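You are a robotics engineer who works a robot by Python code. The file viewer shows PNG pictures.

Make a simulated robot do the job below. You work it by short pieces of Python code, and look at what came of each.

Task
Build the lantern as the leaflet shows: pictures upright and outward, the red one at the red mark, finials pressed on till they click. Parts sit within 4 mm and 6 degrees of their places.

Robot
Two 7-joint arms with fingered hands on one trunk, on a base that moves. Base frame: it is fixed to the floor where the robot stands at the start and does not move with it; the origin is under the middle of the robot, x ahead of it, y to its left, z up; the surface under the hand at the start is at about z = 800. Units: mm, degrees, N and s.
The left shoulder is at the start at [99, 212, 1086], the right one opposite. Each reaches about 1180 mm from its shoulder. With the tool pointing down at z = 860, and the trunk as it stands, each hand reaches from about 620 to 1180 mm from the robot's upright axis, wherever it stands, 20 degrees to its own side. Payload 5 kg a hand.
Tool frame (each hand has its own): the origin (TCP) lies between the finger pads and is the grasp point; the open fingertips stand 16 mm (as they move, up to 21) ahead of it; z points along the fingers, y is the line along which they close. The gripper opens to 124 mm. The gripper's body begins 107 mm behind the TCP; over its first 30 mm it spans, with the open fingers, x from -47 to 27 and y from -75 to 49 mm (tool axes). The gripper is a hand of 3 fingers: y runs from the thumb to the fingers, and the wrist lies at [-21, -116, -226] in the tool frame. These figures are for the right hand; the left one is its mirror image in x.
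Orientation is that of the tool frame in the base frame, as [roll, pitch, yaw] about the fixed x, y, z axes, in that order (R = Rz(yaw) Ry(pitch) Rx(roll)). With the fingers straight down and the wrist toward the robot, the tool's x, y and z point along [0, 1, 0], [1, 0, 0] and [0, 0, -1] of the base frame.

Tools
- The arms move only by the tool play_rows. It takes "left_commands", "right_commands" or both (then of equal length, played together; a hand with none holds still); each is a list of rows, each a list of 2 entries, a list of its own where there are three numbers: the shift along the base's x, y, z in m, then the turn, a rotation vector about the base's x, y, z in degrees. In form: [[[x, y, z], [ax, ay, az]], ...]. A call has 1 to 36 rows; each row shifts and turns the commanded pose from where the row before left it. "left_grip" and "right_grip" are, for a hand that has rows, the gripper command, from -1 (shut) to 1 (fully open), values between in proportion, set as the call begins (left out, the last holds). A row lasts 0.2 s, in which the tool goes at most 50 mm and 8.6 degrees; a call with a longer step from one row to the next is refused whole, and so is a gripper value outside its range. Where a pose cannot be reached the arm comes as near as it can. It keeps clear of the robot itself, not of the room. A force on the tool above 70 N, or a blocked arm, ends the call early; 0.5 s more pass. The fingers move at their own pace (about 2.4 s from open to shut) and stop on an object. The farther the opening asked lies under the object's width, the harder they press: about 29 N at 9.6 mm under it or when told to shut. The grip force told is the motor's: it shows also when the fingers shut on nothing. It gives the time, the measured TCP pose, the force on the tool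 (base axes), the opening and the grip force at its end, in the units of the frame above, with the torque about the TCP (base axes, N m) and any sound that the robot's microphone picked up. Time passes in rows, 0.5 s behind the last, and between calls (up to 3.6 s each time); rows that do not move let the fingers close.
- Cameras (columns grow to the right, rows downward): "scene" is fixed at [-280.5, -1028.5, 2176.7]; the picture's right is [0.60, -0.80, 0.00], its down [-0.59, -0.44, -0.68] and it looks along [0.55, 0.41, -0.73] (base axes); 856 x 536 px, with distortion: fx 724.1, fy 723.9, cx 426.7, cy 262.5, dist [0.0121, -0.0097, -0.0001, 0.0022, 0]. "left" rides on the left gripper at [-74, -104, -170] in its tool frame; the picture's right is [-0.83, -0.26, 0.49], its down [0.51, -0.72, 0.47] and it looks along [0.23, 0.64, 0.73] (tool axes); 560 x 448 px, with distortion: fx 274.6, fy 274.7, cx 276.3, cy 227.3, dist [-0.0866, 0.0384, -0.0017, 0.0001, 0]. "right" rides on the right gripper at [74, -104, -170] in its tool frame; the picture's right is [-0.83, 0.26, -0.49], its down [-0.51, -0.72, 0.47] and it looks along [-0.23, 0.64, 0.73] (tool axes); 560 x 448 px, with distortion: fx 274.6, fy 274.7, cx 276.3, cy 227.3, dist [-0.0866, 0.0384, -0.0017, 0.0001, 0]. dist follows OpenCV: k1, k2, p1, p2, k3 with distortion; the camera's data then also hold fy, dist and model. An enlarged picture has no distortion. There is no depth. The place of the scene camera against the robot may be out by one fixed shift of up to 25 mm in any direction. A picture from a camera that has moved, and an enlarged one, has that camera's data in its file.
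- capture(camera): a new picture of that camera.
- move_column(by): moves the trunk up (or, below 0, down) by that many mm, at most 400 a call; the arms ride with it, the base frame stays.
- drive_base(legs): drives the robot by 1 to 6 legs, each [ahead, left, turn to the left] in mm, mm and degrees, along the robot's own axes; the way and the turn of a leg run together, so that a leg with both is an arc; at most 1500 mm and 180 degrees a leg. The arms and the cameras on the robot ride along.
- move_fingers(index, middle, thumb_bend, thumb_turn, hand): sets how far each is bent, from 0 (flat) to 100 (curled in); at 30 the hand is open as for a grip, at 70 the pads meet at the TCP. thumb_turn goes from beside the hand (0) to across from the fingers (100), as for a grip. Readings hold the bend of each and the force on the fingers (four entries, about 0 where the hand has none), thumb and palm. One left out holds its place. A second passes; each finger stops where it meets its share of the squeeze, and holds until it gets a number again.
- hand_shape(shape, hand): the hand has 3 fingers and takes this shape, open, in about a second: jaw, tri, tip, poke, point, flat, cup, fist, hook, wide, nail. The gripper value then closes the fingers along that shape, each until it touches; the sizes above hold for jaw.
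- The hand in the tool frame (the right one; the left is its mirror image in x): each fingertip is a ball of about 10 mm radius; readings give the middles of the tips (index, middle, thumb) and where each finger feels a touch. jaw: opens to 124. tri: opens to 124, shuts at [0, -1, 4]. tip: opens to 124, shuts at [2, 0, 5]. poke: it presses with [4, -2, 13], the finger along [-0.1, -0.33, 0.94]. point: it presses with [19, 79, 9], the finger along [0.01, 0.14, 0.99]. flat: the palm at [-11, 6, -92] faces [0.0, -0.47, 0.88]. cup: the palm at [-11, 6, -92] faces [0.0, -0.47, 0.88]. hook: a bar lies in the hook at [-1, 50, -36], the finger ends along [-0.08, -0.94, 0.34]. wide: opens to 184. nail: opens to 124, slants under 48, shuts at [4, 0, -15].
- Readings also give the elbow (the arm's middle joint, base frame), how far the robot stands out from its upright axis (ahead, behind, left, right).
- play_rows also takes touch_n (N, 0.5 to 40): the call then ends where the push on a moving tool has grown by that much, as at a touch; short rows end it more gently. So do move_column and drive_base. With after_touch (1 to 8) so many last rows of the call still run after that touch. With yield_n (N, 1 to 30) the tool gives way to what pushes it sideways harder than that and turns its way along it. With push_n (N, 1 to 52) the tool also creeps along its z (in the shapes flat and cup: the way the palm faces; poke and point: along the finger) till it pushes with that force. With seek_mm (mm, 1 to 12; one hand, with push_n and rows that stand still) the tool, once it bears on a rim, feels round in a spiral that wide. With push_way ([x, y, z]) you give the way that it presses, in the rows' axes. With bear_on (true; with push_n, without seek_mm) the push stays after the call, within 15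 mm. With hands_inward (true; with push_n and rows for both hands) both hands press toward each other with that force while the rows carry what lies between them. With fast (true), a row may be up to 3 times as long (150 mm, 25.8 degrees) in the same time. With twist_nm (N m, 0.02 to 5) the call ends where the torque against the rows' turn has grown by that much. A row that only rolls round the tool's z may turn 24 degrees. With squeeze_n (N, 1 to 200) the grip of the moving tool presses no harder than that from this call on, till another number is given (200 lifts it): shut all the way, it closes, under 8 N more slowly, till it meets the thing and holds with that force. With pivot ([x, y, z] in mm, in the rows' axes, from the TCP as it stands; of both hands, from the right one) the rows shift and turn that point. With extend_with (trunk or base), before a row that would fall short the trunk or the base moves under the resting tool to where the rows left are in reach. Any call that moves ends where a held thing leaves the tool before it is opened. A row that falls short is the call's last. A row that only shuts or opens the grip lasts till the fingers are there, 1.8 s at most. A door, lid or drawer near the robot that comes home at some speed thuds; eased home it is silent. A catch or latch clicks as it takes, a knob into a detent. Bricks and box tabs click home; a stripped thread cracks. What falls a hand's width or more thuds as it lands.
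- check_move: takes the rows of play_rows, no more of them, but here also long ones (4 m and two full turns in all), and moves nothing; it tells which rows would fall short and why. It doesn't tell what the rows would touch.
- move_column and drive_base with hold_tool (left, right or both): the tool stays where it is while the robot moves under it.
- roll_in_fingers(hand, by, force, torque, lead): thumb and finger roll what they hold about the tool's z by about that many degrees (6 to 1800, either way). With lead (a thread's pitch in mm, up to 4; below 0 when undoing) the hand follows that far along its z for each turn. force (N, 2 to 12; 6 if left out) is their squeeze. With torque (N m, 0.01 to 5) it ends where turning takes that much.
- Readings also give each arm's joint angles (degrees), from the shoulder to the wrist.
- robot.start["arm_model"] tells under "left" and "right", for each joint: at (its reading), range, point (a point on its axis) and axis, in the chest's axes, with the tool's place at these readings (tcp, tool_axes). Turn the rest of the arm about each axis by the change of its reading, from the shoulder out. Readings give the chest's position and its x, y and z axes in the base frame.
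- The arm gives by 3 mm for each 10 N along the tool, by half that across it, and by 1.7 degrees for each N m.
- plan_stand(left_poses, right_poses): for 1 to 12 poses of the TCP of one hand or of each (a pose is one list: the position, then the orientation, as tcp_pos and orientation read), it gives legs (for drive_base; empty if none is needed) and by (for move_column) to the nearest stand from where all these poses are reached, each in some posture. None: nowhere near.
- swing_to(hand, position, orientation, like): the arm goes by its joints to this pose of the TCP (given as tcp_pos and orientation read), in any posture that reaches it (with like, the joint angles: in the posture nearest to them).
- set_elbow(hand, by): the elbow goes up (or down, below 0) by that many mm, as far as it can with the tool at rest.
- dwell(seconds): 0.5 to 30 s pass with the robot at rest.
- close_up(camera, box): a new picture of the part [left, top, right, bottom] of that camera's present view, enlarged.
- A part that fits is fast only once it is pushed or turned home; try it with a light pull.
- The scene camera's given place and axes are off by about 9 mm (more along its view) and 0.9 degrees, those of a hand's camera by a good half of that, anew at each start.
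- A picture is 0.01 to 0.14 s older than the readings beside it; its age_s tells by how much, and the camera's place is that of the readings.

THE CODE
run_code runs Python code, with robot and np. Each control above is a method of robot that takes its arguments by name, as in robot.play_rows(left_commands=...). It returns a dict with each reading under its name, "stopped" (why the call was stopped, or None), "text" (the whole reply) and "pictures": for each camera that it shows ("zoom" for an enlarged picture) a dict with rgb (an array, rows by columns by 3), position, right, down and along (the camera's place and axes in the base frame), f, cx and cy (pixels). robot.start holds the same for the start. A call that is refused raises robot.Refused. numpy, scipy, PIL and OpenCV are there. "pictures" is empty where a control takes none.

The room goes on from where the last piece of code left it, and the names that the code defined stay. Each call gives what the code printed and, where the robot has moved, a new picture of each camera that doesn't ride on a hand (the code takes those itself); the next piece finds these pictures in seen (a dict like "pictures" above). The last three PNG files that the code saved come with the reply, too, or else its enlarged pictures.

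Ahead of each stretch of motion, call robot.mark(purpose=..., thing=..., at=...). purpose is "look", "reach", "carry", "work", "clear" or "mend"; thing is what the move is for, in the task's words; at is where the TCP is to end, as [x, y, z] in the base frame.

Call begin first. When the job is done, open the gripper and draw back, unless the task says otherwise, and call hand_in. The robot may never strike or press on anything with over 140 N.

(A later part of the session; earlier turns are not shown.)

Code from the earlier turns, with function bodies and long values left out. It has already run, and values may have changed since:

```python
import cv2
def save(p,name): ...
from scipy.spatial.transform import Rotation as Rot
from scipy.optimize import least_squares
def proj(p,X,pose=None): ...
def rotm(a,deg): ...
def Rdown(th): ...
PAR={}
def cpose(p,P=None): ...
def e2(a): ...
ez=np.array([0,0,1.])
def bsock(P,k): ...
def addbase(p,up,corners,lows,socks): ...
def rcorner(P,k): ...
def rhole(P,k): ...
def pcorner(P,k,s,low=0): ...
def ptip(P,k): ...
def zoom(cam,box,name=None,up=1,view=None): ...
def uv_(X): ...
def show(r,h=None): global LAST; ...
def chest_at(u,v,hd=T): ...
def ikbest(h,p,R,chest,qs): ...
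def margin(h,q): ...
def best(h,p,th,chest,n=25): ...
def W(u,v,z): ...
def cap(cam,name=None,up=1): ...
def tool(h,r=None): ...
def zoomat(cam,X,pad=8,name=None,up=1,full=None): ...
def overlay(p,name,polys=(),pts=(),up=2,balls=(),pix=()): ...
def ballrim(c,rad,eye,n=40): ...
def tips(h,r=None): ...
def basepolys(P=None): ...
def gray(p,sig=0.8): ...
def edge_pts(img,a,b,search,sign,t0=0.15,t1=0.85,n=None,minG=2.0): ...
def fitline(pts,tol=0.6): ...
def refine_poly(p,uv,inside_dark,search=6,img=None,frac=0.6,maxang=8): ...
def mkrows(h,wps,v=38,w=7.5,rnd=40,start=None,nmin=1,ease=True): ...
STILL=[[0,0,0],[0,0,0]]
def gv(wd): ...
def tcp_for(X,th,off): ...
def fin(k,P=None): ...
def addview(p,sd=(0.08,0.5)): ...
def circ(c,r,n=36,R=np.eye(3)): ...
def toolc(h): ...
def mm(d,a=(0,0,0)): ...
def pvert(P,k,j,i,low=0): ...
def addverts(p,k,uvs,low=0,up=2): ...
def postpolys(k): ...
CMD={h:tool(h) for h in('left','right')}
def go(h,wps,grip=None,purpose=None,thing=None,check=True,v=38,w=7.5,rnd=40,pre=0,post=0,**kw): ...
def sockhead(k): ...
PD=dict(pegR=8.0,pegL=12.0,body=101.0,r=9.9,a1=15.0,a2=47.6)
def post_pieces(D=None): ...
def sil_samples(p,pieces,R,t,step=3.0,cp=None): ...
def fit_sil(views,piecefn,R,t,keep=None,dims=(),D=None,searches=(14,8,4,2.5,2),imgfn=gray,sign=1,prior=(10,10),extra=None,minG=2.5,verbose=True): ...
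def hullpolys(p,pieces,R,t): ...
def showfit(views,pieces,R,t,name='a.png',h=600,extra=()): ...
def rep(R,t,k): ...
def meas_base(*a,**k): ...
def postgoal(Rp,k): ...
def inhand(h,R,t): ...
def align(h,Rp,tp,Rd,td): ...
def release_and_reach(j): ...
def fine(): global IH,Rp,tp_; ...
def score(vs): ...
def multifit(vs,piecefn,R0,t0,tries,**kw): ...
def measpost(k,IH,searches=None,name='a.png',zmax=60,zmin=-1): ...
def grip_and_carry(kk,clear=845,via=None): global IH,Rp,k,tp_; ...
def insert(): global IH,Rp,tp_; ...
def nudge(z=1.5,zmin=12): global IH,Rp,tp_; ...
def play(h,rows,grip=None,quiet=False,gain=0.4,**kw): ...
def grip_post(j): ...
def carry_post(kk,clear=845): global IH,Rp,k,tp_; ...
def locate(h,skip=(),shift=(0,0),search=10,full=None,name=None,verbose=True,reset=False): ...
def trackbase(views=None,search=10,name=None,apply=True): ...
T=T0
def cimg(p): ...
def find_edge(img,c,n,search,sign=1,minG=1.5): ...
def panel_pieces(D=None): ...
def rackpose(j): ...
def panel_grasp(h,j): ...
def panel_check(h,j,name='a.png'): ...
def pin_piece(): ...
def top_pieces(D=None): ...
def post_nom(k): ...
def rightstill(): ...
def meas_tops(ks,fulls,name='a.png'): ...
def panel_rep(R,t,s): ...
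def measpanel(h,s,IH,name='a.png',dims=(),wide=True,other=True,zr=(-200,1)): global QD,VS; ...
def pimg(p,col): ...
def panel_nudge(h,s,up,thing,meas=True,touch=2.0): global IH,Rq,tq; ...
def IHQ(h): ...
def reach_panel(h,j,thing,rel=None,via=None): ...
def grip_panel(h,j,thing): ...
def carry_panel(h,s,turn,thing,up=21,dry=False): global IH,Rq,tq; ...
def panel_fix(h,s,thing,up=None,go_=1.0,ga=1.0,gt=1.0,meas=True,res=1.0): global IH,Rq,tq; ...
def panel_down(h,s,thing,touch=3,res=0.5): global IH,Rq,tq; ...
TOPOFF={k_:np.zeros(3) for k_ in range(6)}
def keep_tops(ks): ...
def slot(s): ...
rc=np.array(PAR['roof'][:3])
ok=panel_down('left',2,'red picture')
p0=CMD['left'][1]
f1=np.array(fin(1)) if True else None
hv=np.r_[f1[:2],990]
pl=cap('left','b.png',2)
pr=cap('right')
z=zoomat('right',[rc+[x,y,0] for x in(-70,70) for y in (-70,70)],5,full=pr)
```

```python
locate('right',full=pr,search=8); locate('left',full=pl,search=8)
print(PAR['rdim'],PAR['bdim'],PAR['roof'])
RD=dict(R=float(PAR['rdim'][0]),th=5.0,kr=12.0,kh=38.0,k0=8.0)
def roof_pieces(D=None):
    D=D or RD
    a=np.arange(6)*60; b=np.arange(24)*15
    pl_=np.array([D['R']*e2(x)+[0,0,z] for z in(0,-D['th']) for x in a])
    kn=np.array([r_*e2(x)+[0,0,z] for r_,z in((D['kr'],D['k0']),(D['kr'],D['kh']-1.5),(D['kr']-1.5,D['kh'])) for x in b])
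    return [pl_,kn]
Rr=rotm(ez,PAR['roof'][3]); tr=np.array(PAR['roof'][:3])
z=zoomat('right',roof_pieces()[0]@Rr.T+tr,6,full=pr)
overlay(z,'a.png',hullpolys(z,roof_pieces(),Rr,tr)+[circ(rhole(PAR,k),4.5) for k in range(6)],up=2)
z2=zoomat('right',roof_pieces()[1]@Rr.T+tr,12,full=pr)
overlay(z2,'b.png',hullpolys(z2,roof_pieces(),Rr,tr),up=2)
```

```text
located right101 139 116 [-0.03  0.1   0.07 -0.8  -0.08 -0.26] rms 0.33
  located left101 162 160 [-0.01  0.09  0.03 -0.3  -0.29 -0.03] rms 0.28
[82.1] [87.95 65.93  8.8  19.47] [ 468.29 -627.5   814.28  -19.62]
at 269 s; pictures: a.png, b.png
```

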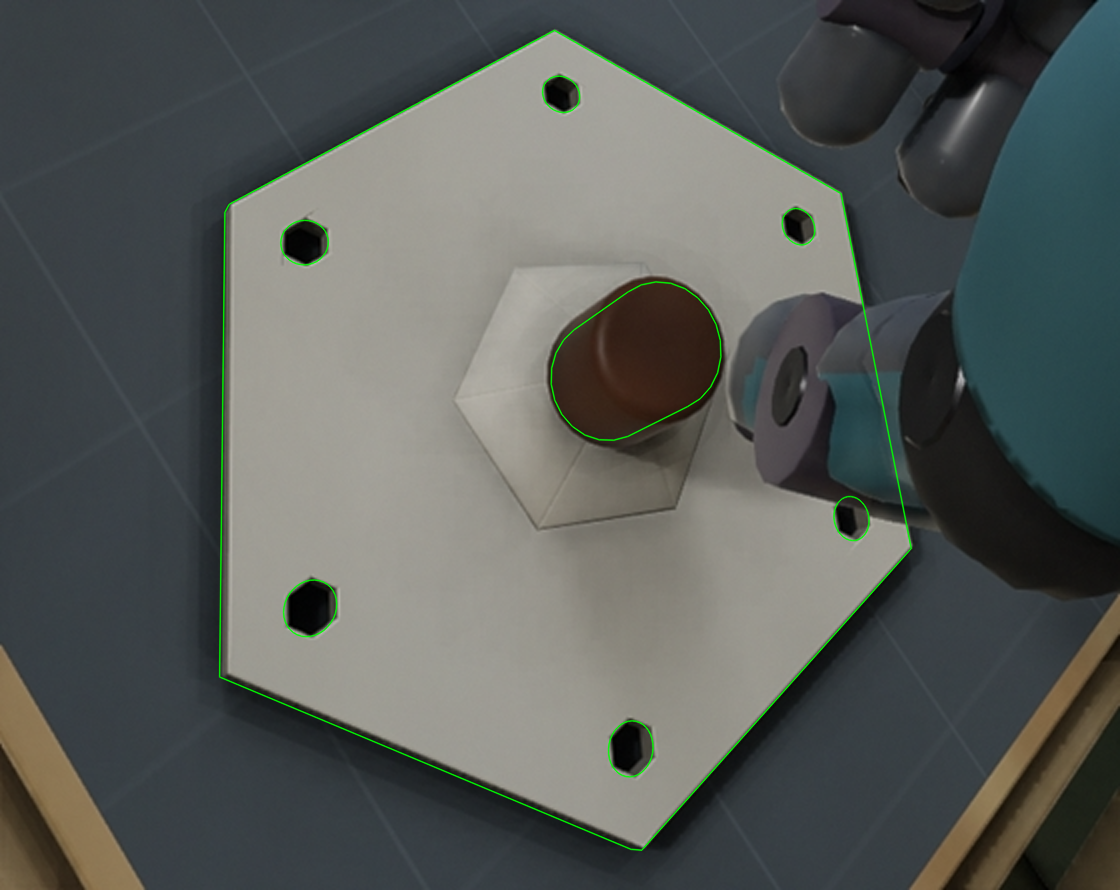

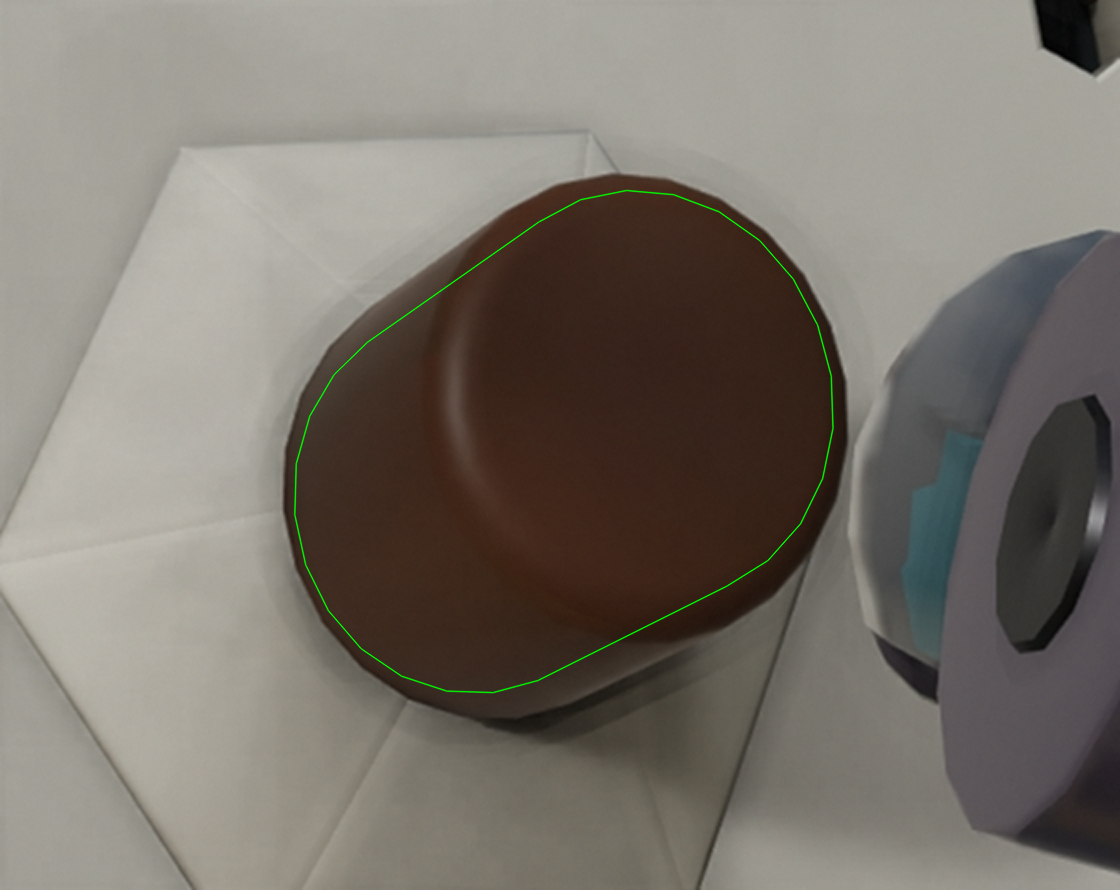

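```python
RD['kr']=13.1
print(TOPOFF)
sc=cap('scene'); trackbase(search=4)
meas_tops(range(6),[sc,pl],'a.png')
X=[post_nom(k)[1]+[0,0,z] for k in range(6) for z in(-5,20)]
z=zoomat('scene',X,4,full=sc); overlay(z,'b.png',[circ(bsock(PAR,k)+[0,0,117],1.5) for k in range(6)]+[circ(bsock(PAR,k)+[0,0,101],10) for k in range(6)],up=2)
z=zoomat('left',X,6,full=pl); overlay(z,'c.png',[circ(bsock(PAR,k)+[0,0,117],1.5) for k in range(6)]+[circ(bsock(PAR,k)+[0,0,101],10) for k in range(6)],up=2)
```

```text
{0: array([0., 0., 0.]), 1: array([-0.08, -0.43,  0.  ]), 2: array([-0.12, -0.72,  0.  ]), 3: array([-0.08, -0.11,  0.  ]), 4: array([-0.31, -0.44,  0.  ]), 5: array([ 1.  , -0.03, -0.  ])}
base moved by [-0.06  0.02 -0.03] now [ 573.44 -371.44  -17.36] 140 127 0.44
0 top off [-0.59 -0.78  0.76] yaw 0.2 [47, 66]
1 top off [-0.13  0.02  0.15] yaw -0.6 [64, 88]
2 top off [ 0.22 -0.17  0.35] yaw -0.7 [109, 70]
3 top off [-0.31  0.09  0.09] yaw -0.8 [91, 42]
4 top off [ 0.53 -0.26 -0.14] yaw -6.8 [108, 12]
5 top off [ 0.18 -0.13  0.43] yaw 0.4 [70, 57]
at 269 s; pictures: a.png, b.png, c.png
```

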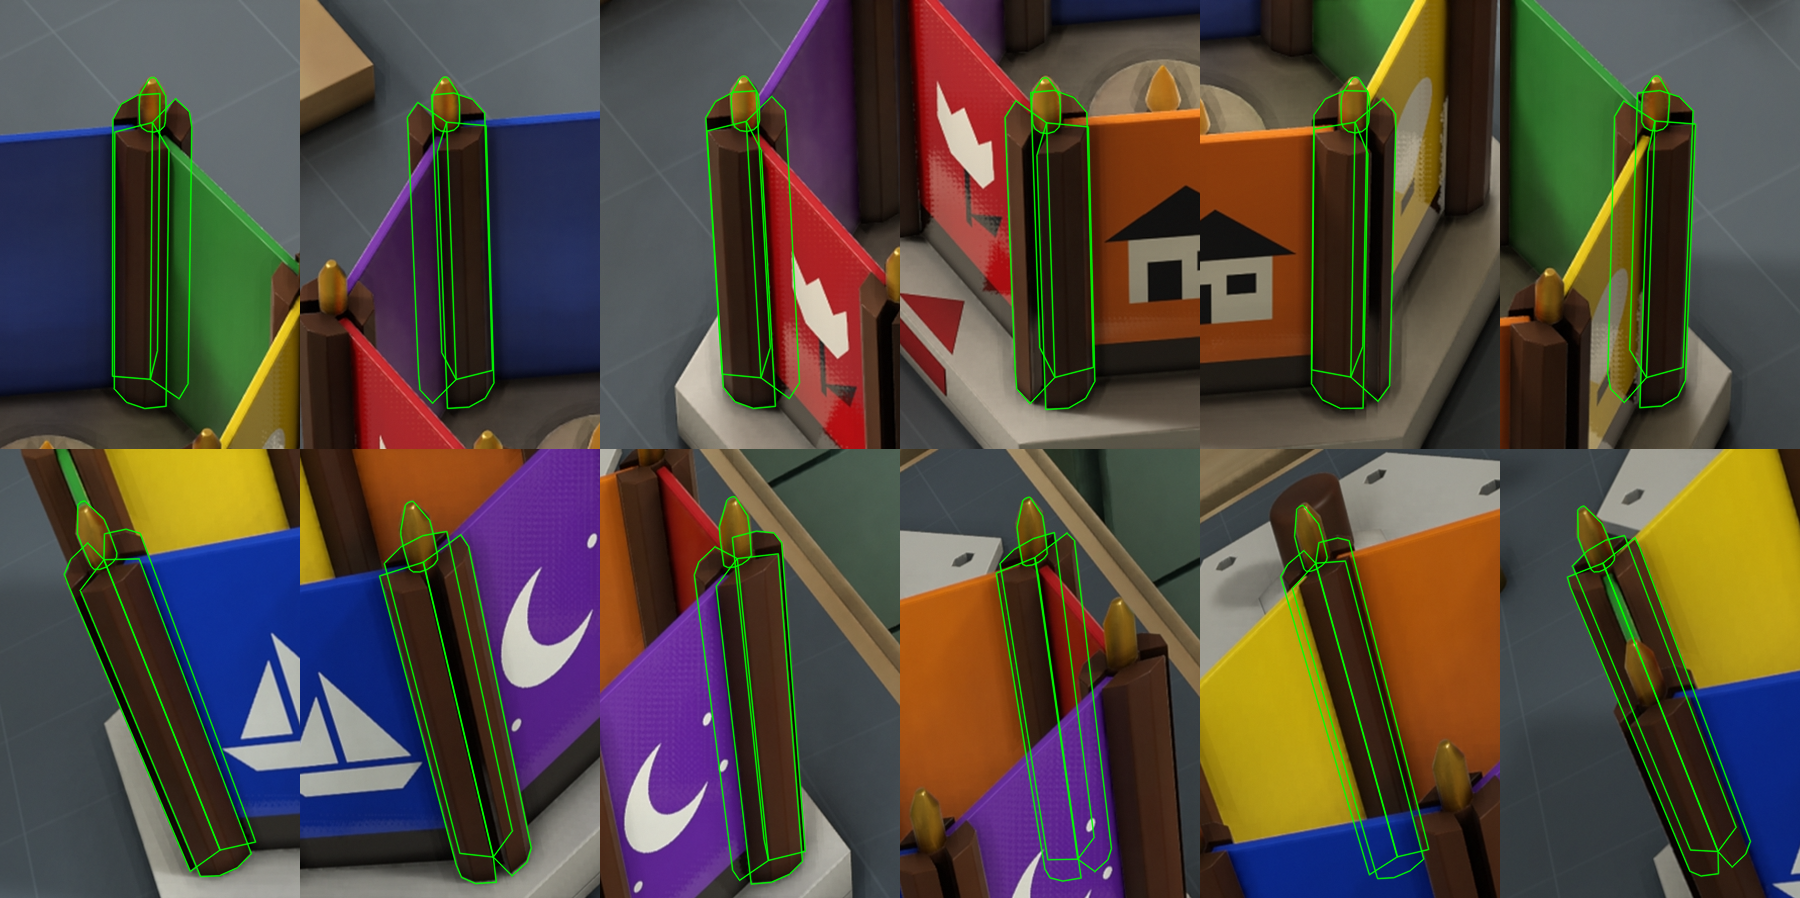

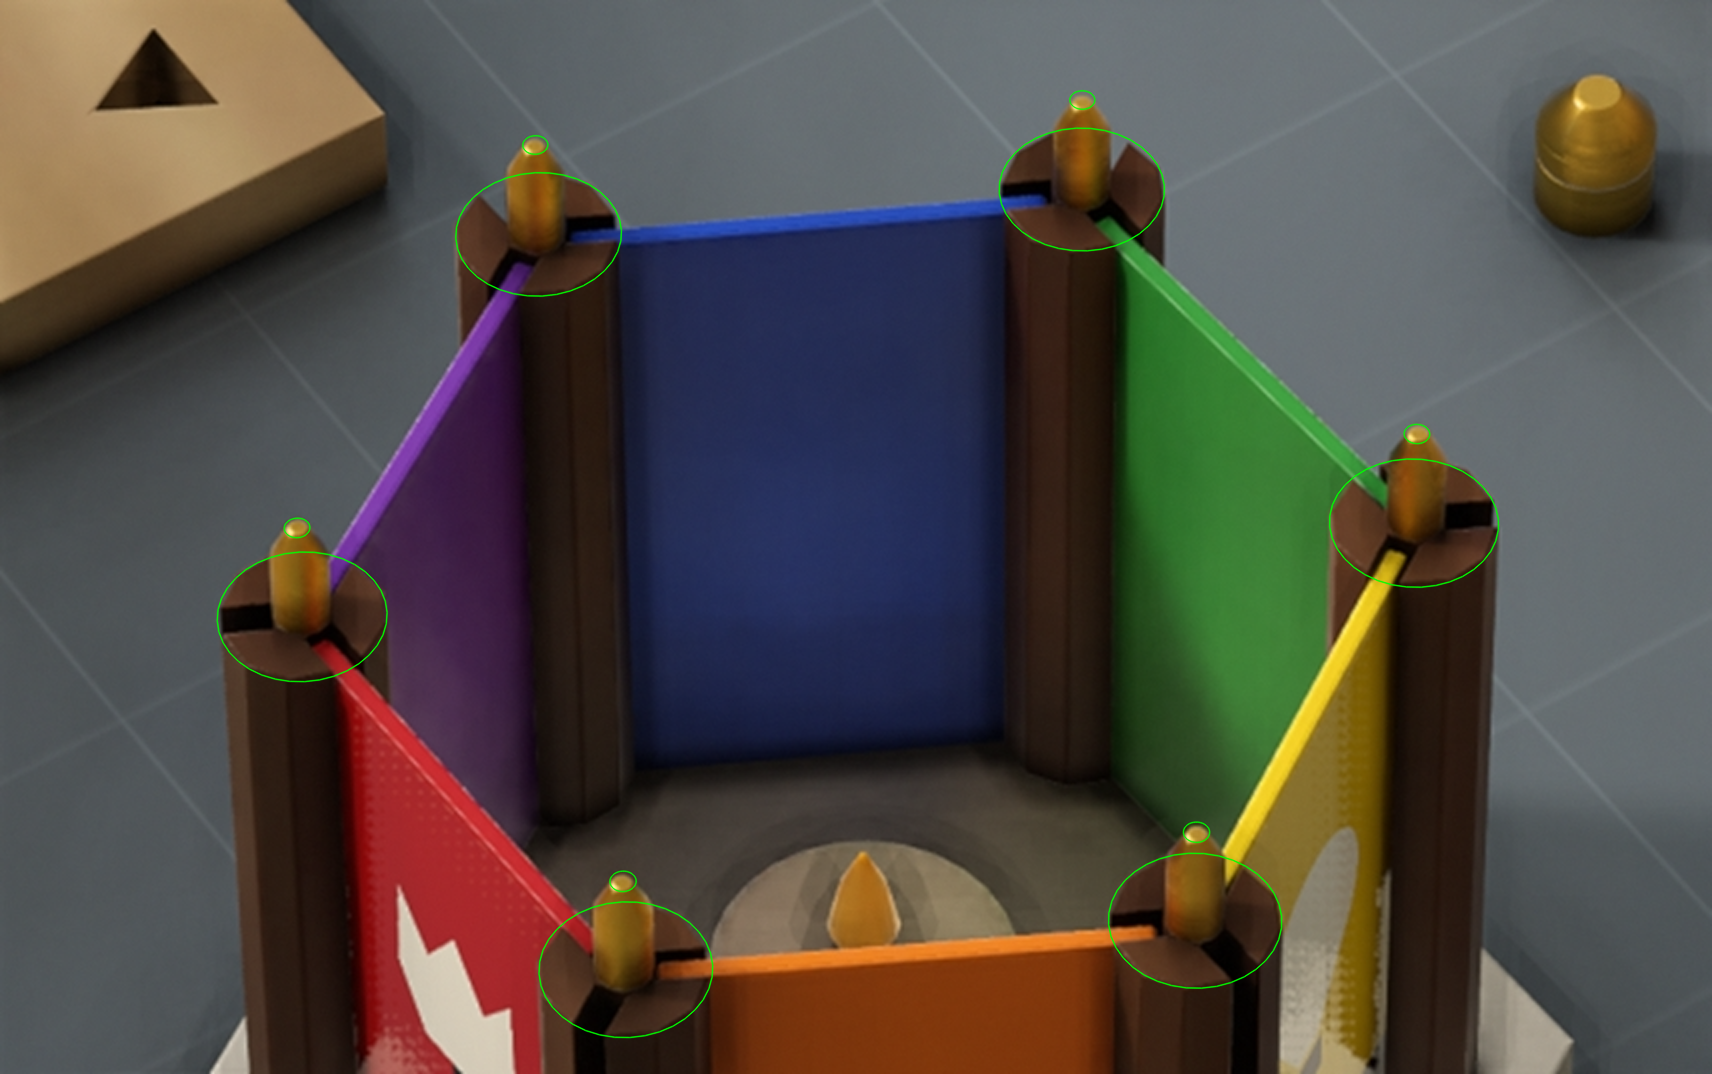

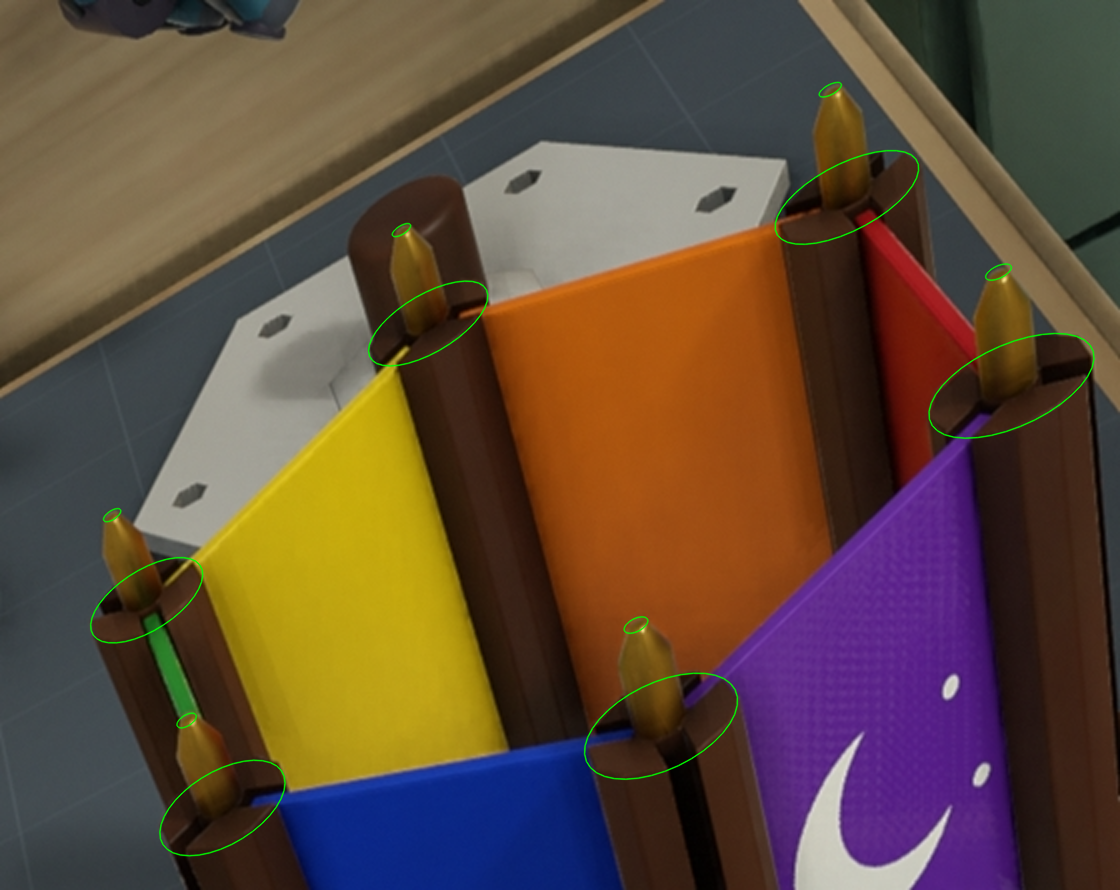

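```python
Rg=Rdown(T+30); kn=np.r_[PAR['roof'][:2],840.0]
g=kn-Rg@np.array([-3.8,-1.0,4.5]); print(g)
go('right',[(np.r_[g[:2],890],Rg),(g,None)],grip=gv(48),purpose='reach',thing='roof',v=22,rnd=10)
pr=cap('right'); locate('right',full=pr,search=8)
z=zoomat('right',roof_pieces()[0]@Rr.T+tr,6,full=pr)
overlay(z,'a.png',hullpolys(z,roof_pieces(),Rr,tr)+[circ(rhole(PAR,k),4.5) for k in range(6)],up=2)
Rc,tc=toolc('right'); print('knob in tool',Rc.T@(kn-tc))
```

```text
[ 468.59 -623.58  844.5 ]
t 269.9 right [470.0, -622.9, 842.5] [180.0, -0.2, 100.7] err [ 1.41  0.68 -2.  ] [0.2  0.04 0.29] F [0.5, -0.4, 0.1] w 47.0 g 0.1 elbow [-63.6, -790.6, 1112.4]
    q [71.7, 71.4, -57.2, 116.1, 64.6, -49.3, 13.9] tips [[8.4, 33.0, 5.6], [-16.1, 32.4, 4.7], [-0.4, -33.4, 3.2]] ff [0.1, 0.1, 0.0, 0.0, 0.1, 0.1] touch None
  located right102 148 122 [ 0.07 -0.03 -0.01  0.41  0.32  0.34] rms 0.46
knob in tool [-4.61 -3.11  2.83]
at 270 s; pictures: scene, a.png
```

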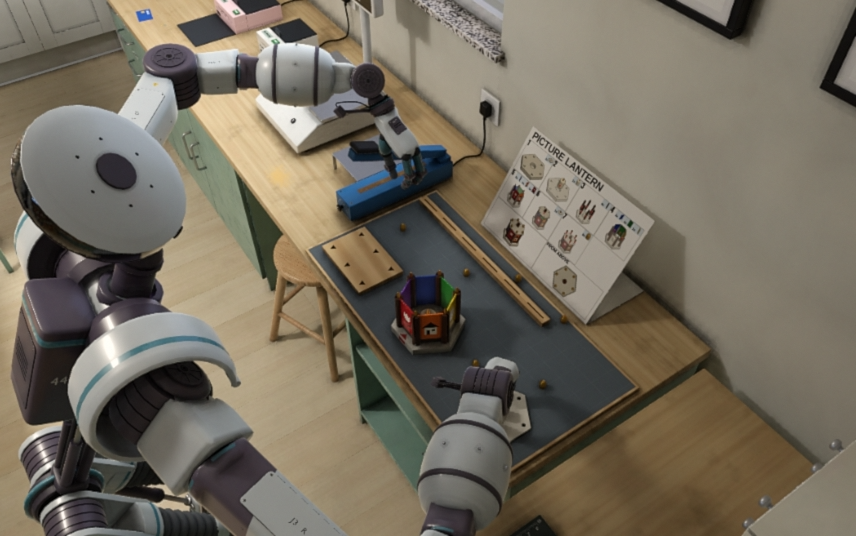

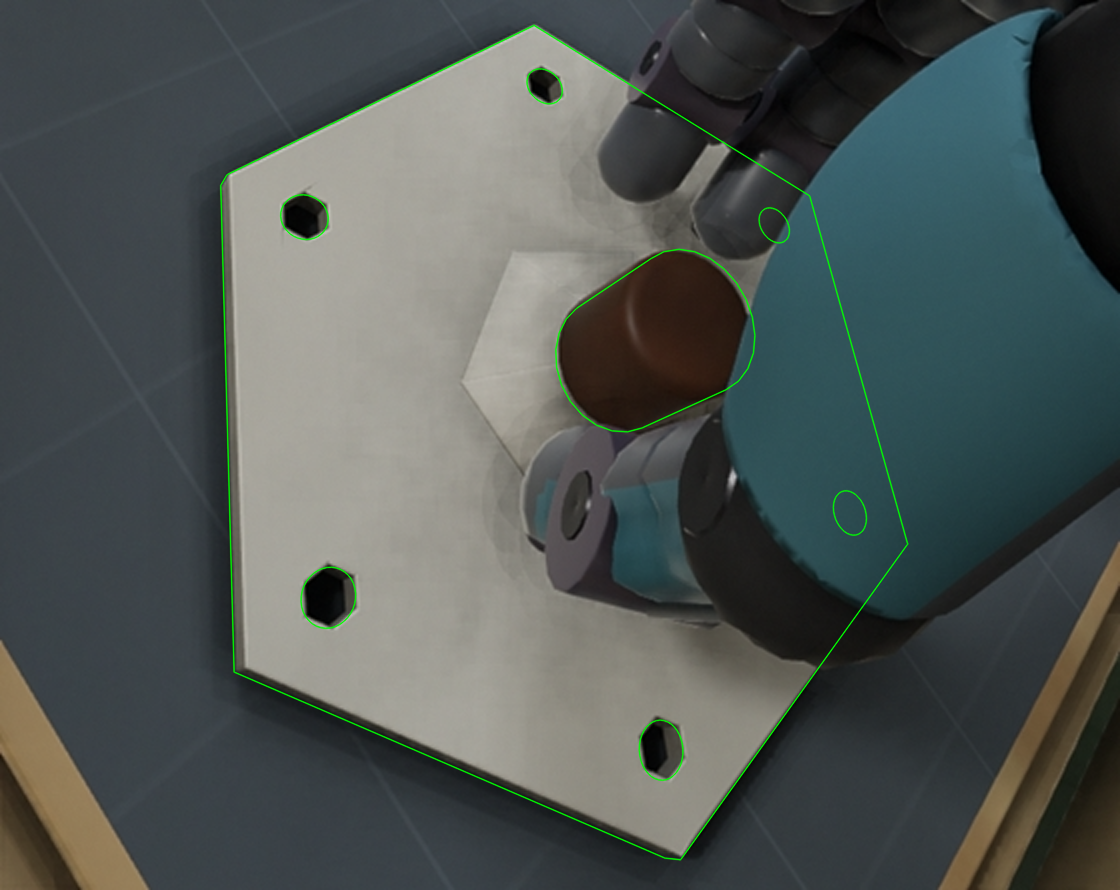

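```python
robot.mark(purpose='reach',thing='roof',at=g.tolist())
r=play('right',[mm(Rg@np.array([0,-1.0,0]))]+[STILL]*4,grip=-1,squeeze_n=18)
def measroof(R0,t0,cams=('right','scene','left'),name='a.png',searches=(12,8,4,2.5,2),prior=(5,6),skipright=False):
    vs=[]
    X=np.vstack(roof_pieces())@R0.T+t0
    for c in cams:
        f=cap(c)
        if c!='scene' and not (c=='right' and skipright): locate(c,full=f,search=8,verbose=False)
        vs.append(zoomat(c,X,8,full=f))
    R,t,D=fit_sil(vs,roof_pieces,R0,t0,D=RD,searches=searches,imgfn=cimg,prior=prior,minG=3)
    ex=[circ(t+R@(65.93*e2(60*k)),4.3) for k in range(6)]
    showfit(vs,roof_pieces(),R,t,name,extra=ex)
    global VS; VS=vs
    return R,t
Rr,tr=measroof(Rr,tr,cams=('right','scene'))
print(tr,np.degrees(Rot.from_matrix(Rr).as_rotvec())); IHR=inhand('right',Rr,tr); print(IHR)
```

```text
t 271.4 right [467.8, -623.4, 844.3] [180.0, -0.1, 100.7] err [-0.37  0.09  0.6 ] [0.02 0.   0.17] F [-0.14, -0.09, 0.23] w 20.4 g 3.9 elbow [-64.8, -791.8, 1113.2]
    q [71.7, 71.5, -57.2, 116.2, 64.6, -49.2, 13.8] tips [[8.1, 16.0, 5.2], [-15.9, 18.7, 4.8], [-0.2, -24.5, 3.6]] ff [1.0, 0.5, 0.0, 0.2, 0.4, 0.0] touch [[4.5, 8.9, 5.0], [-12.5, 10.1, 4.6], [-2.2, -14.4, 3.8]]
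fit [('right', 102, 82, 0.4), ('scene', 64, 44, 0.51)] {}
[ 469.56 -627.57  815.28] [  1.81   2.67 -19.17]
(array([[-0.5 ,  0.87, -0.04],
       [ 0.87,  0.5 ,  0.03],
       [ 0.05, -0.02, -1.  ]]), array([-5.58,  0.17, 29.62]))
at 271 s; pictures: scene, a.png
```

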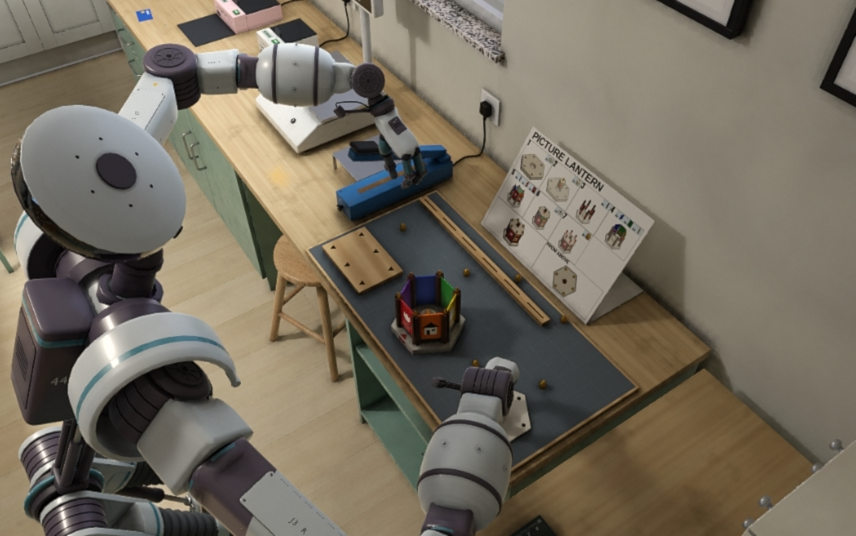

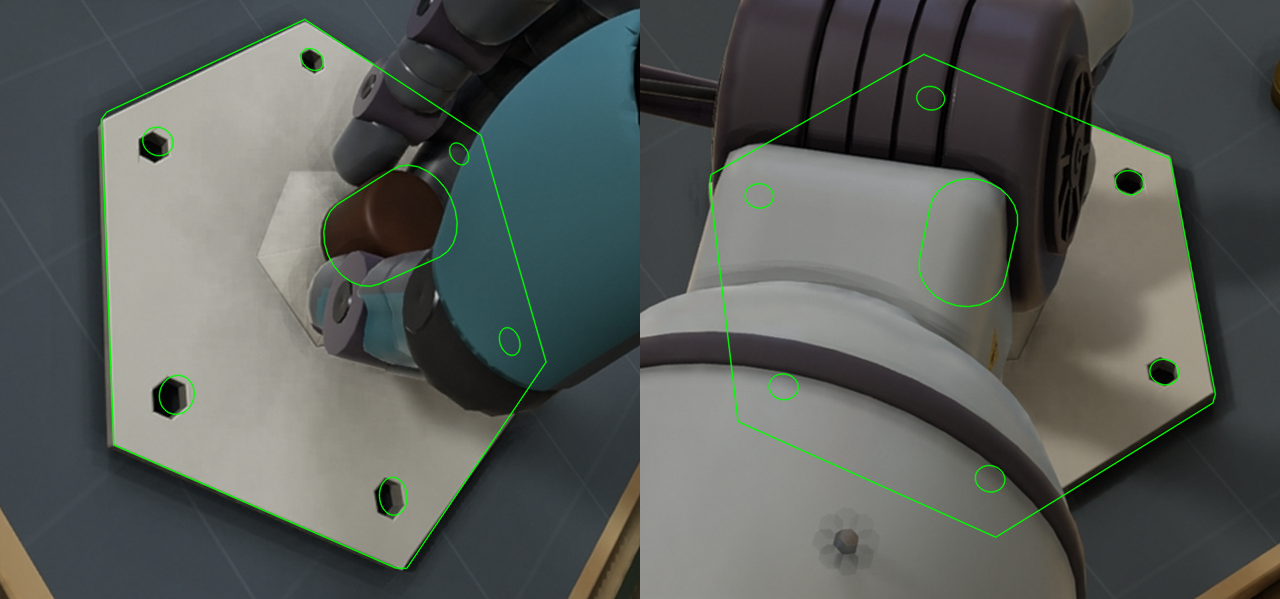

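```python
r=play('right',[STILL])
RD['hr']=4.8
def roof_edges(D=None):
    D=D or RD; out=[]
    for k in range(6):
        a,b=D['R']*e2(60*k),D['R']*e2(60*k+60); n=e2(60*k+30)
        for s in np.linspace(0.04,0.96,24): out.append((a*(1-s)+b*s,(b-a)/np.linalg.norm(b-a),n,0))
        c=65.93*e2(60*k)
        for j in range(6):
            a,b=c+D['hr']*e2(60*j),c+D['hr']*e2(60*j+60); n=-e2(60*j+30)
            for s in (0.3,0.5,0.7): out.append((a*(1-s)+b*s,(b-a)/np.linalg.norm(b-a),n,1))
    return [np.array([o[i] for o in out]) for i in range(4)]
def roof_polys(R,t):
    return [np.array([RD['R']*e2(60*k) for k in range(7)])@R.T+t]+[np.array([65.93*e2(60*k)+RD['hr']*e2(60*j) for j in range(7)])@R.T+t for k in range(6)]
def fit_roof(vs,R,t,searches=(14,8,4,2.5,2),prior=(4,5),verbose=True):
    X,Dd,Nn,kind=roof_edges(); R00,t00=R.copy(),t.copy()
    for sr in searches:
        data=[]
        for p in vs:
            cp=cpose(p); img=gray(p); Xw=X@R.T+t; uv=proj(p,Xw,cp); d=proj(p,Xw+Dd@R.T*0.5,cp)-uv; d/=np.linalg.norm(d,axis=1)[:,None]
            n=np.c_[d[:,1],-d[:,0]]; q=proj(p,Xw+Nn@R.T*0.5,cp)-uv; n*=np.sign((n*q).sum(1))[:,None]
            I=[];E=[]
            for i in range(len(X)):
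                e=find_edge(img,uv[i],n[i],sr,-1,3.0)
                if e: I.append(i);E.append(e[0])
            if I: data.append((p,cp,np.array(I),n[I],np.array(E)))
        def unp(x): return Rot.from_rotvec(np.radians(x[:3])).as_matrix()@R,t+x[3:6]
        def f(x):
            R1,t1=unp(x)
            res=[((proj(p,X[I]@R1.T+t1,cp)-E)*N).sum(1) for p,cp,I,N,E in data]
            return np.concatenate(res+[np.degrees(Rot.from_matrix(R1@R00.T).as_rotvec())/prior[0],(t1-t00)/prior[1]])
        s=least_squares(f,np.zeros(6),loss='cauchy',f_scale=max(0.5,sr/4),max_nfev=30); R,t=unp(s.x)
    i=0;info=[]
    for p,cp,I,N,E in data:
        r=s.fun[i:i+len(I)]; i+=len(I); m=np.abs(r)<1; p['_e']=E[m]; info.append((p['cam'],len(I),int(m.sum()),round(float(r[m].std()),2) if m.any() else None))
    if verbose: print('roof fit',info)
    return R,t
def measroof(R0,t0,cams=('right','scene','left'),name='a.png',noloc=(),extra=[],**kw):
    vs=[]; X=np.vstack(roof_pieces())@R0.T+t0
    for c in cams:
        f=cap(c)
        if c!='scene' and c not in noloc: locate(c,full=f,search=8,verbose=False)
        vs.append(zoomat(c,X,8,full=f))
    R,t=fit_roof(vs,R0,t0,**kw)
    save(np.hstack([overlay(p,None,roof_polys(R,t)+extra,up=640/p['rgb'].shape[0])[:638] for p in vs]),name)
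    global VS; VS=vs
    return R,t
Rr,tr=measroof(rotm(ez,PAR['roof'][3]),np.array(PAR['roof'][:3]),cams=('right','scene'))
print(tr,np.degrees(Rot.from_matrix(Rr).as_rotvec())); IHR=inhand('right',Rr,tr); print(IHR)
```

```text
t 272.0 right [468.6, -622.3, 844.4] [180.0, -0.1, 100.7] err [0.58 1.15 0.46] [0.01 0.   0.1 ] F [0.4, 0.24, 0.18] w 18.1 g 12.9 elbow [-64.8, -791.8, 1113.2]
    q [71.6, 71.5, -57.2, 116.2, 64.5, -49.2, 13.9] tips [[8.9, 14.2, 4.0], [-16.4, 16.8, 4.9], [0.3, -22.4, 3.1]] ff [5.2, 5.6, 0.1, 0.0, 10.5, 0.0] touch [[3.2, 8.7, 5.4], [-11.7, 11.0, 5.4], [-3.0, -15.2, 3.7]]
roof fit [('right', 171, 140, 0.37), ('scene', 92, 89, 0.3)]
[ 468.59 -627.65  814.74] [  0.56   0.83 -19.56]
(array([[-0.5 ,  0.86, -0.01],
       [ 0.86,  0.5 ,  0.01],
       [ 0.02, -0.  , -1.  ]]), array([-6.39, -1.79, 30.28]))
at 272 s; pictures: scene, a.png
```

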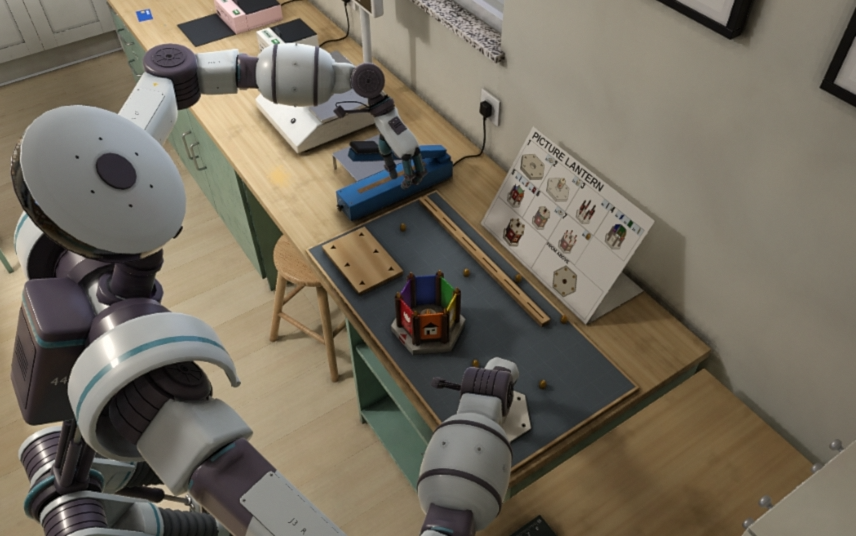

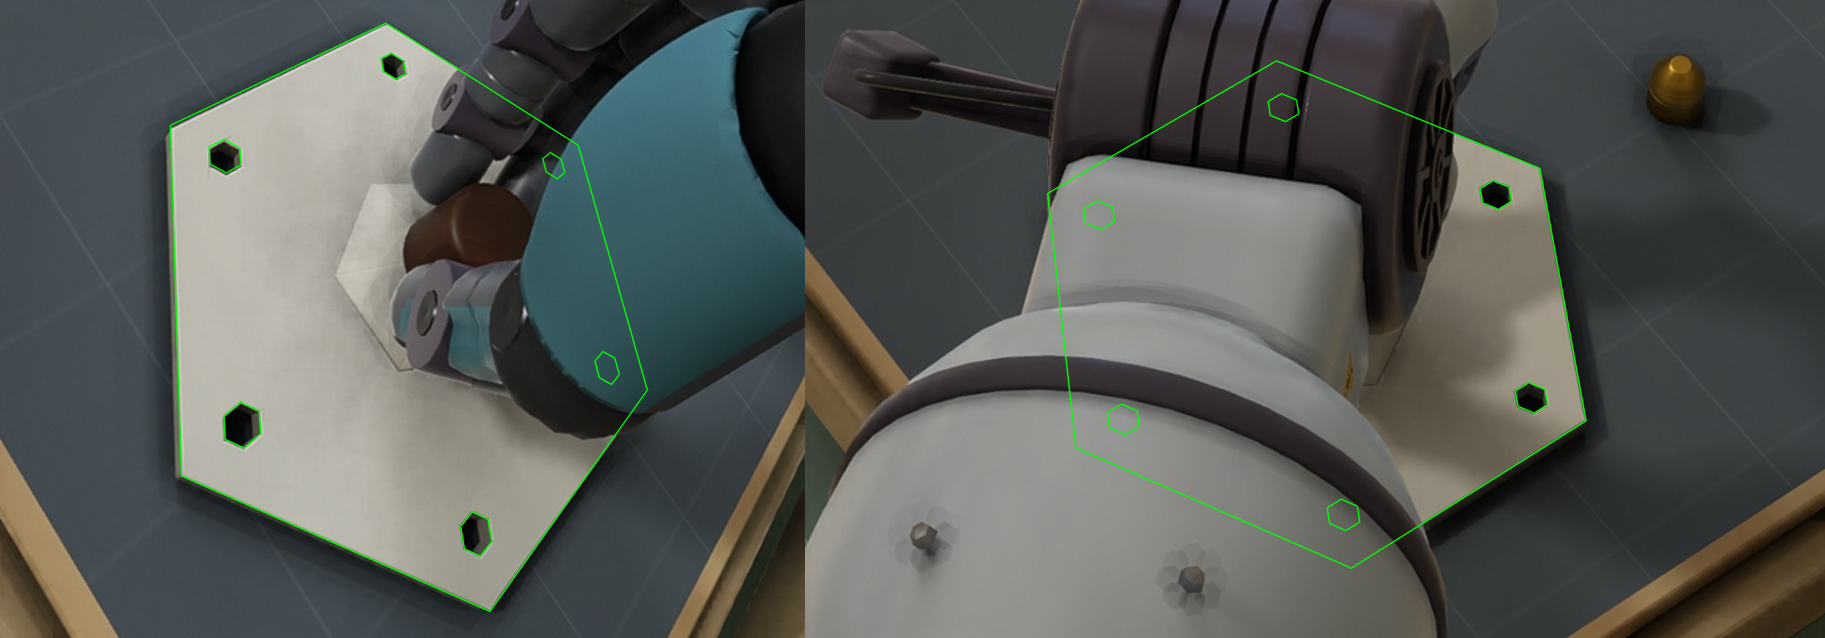

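```python
def roof_nom(): 
    b=PAR['base']; return rotm(ez,b[3]-30), np.array([b[0],b[1],b[2]+PD['body']+RD['th']])
Rn,tn=roof_nom(); IHR=inhand('right',rotm(ez,-19.56),tr)
Rg=Rn@IHR[0].T; g=tn+ez*(16+12)-Rg@IHR[1]; R0,p0=CMD['right']; print(g,p0)
m1=p0+(g-p0)*0.33; m1[2]=g[2]+14
m2=p0+(g-p0)*0.85; m2[2]=g[2]+14
r=go('right',[(p0+[0,0,50],None),(m1,rotm(ez,-12)@R0),(m2,Rg),(g,None)],purpose='carry',thing='roof',v=30,rnd=30)
Rt,tt=tool('right')
pins=[circ(bsock(PAR,k)+[0,0,117],1.2) for k in range(6)]
Rr,tr=measroof(Rt@IHR[0],Rt@IHR[1]+tt,noloc=('right',),extra=pins,searches=(20,14,8,4,2.5,2))
def roof_rep(R,t):
    Rn,tn=roof_nom(); print('roof off',t-R[:,2]*RD['th']-(tn-ez*RD['th']),'rot',np.degrees(Rot.from_matrix(R@Rn.T).as_rotvec()))
roof_rep(Rr,tr)
```

```text
[ 576.96 -365.95  992.84] [ 468.02 -623.45  843.94]
t 275.5 right [574.9, -365.3, 992.4] [-179.9, 0.0, 72.9] err [-2.06  0.65 -0.44] [-0.14  0.23 -0.03] F [0.0, 0.2, -1.7] w 15.4 g 17.8 elbow [222.1, -695.1, 1070.9]
    q [91.8, 35.9, -62.5, 123.3, 41.8, -98.9, 67.5] tips [[7.8, 13.2, 4.7], [-16.4, 16.8, 4.9], [1.2, -21.1, 2.3]] ff [9.1, 9.8, 0.0, 0.0, 15.0, 0.0] touch [[3.0, 8.6, 5.3], [-13.1, 10.7, 5.0], [-3.1, -14.7, 2.9]]
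roof fit [('right', 145, 144, 0.29), ('scene', 68, 57, 0.36), ('left', 209, 181, 0.38)]
roof off [-0.16  1.59 28.49] rot [ 0.46  1.11 -2.37]
at 276 s; pictures: scene
```

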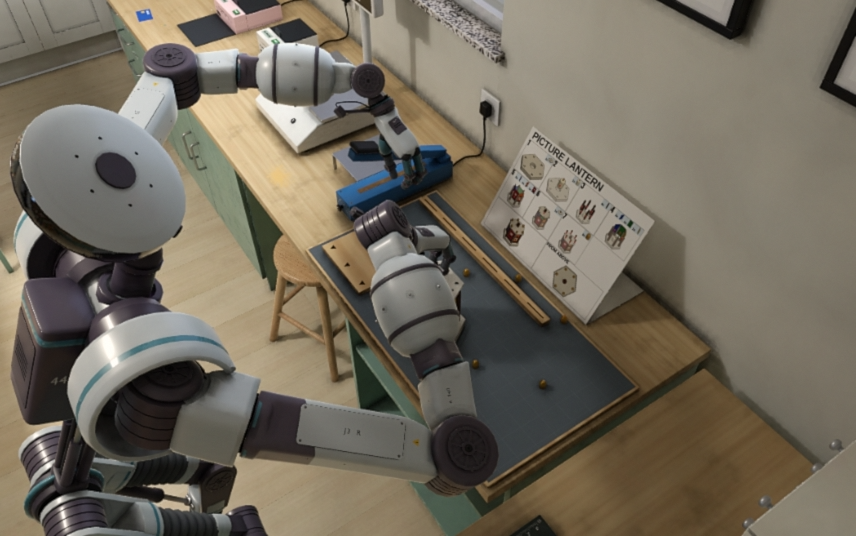

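```python
def stack(ims,name,H=560,Wmax=1900):
    ims=[cv2.resize(i,(int(i.shape[1]*H/i.shape[0]),H),interpolation=cv2.INTER_AREA) for i in ims]; im=np.hstack(ims)
    if im.shape[1]>Wmax: im=cv2.resize(im,(Wmax,int(H*Wmax/im.shape[1])),interpolation=cv2.INTER_AREA)
    save(im,name)
for p,n in zip(VS,'abc'): overlay(p,n+'.png',roof_polys(Rr,tr)+pins,up=2 if p['rgb'].shape[1]<600 else 1)
print([p['rgb'].shape for p in VS])
```

```text
[(445, 560, 3), (537, 856, 3), (445, 560, 3)]
at 276 s; pictures: a.png, b.png, c.png
```

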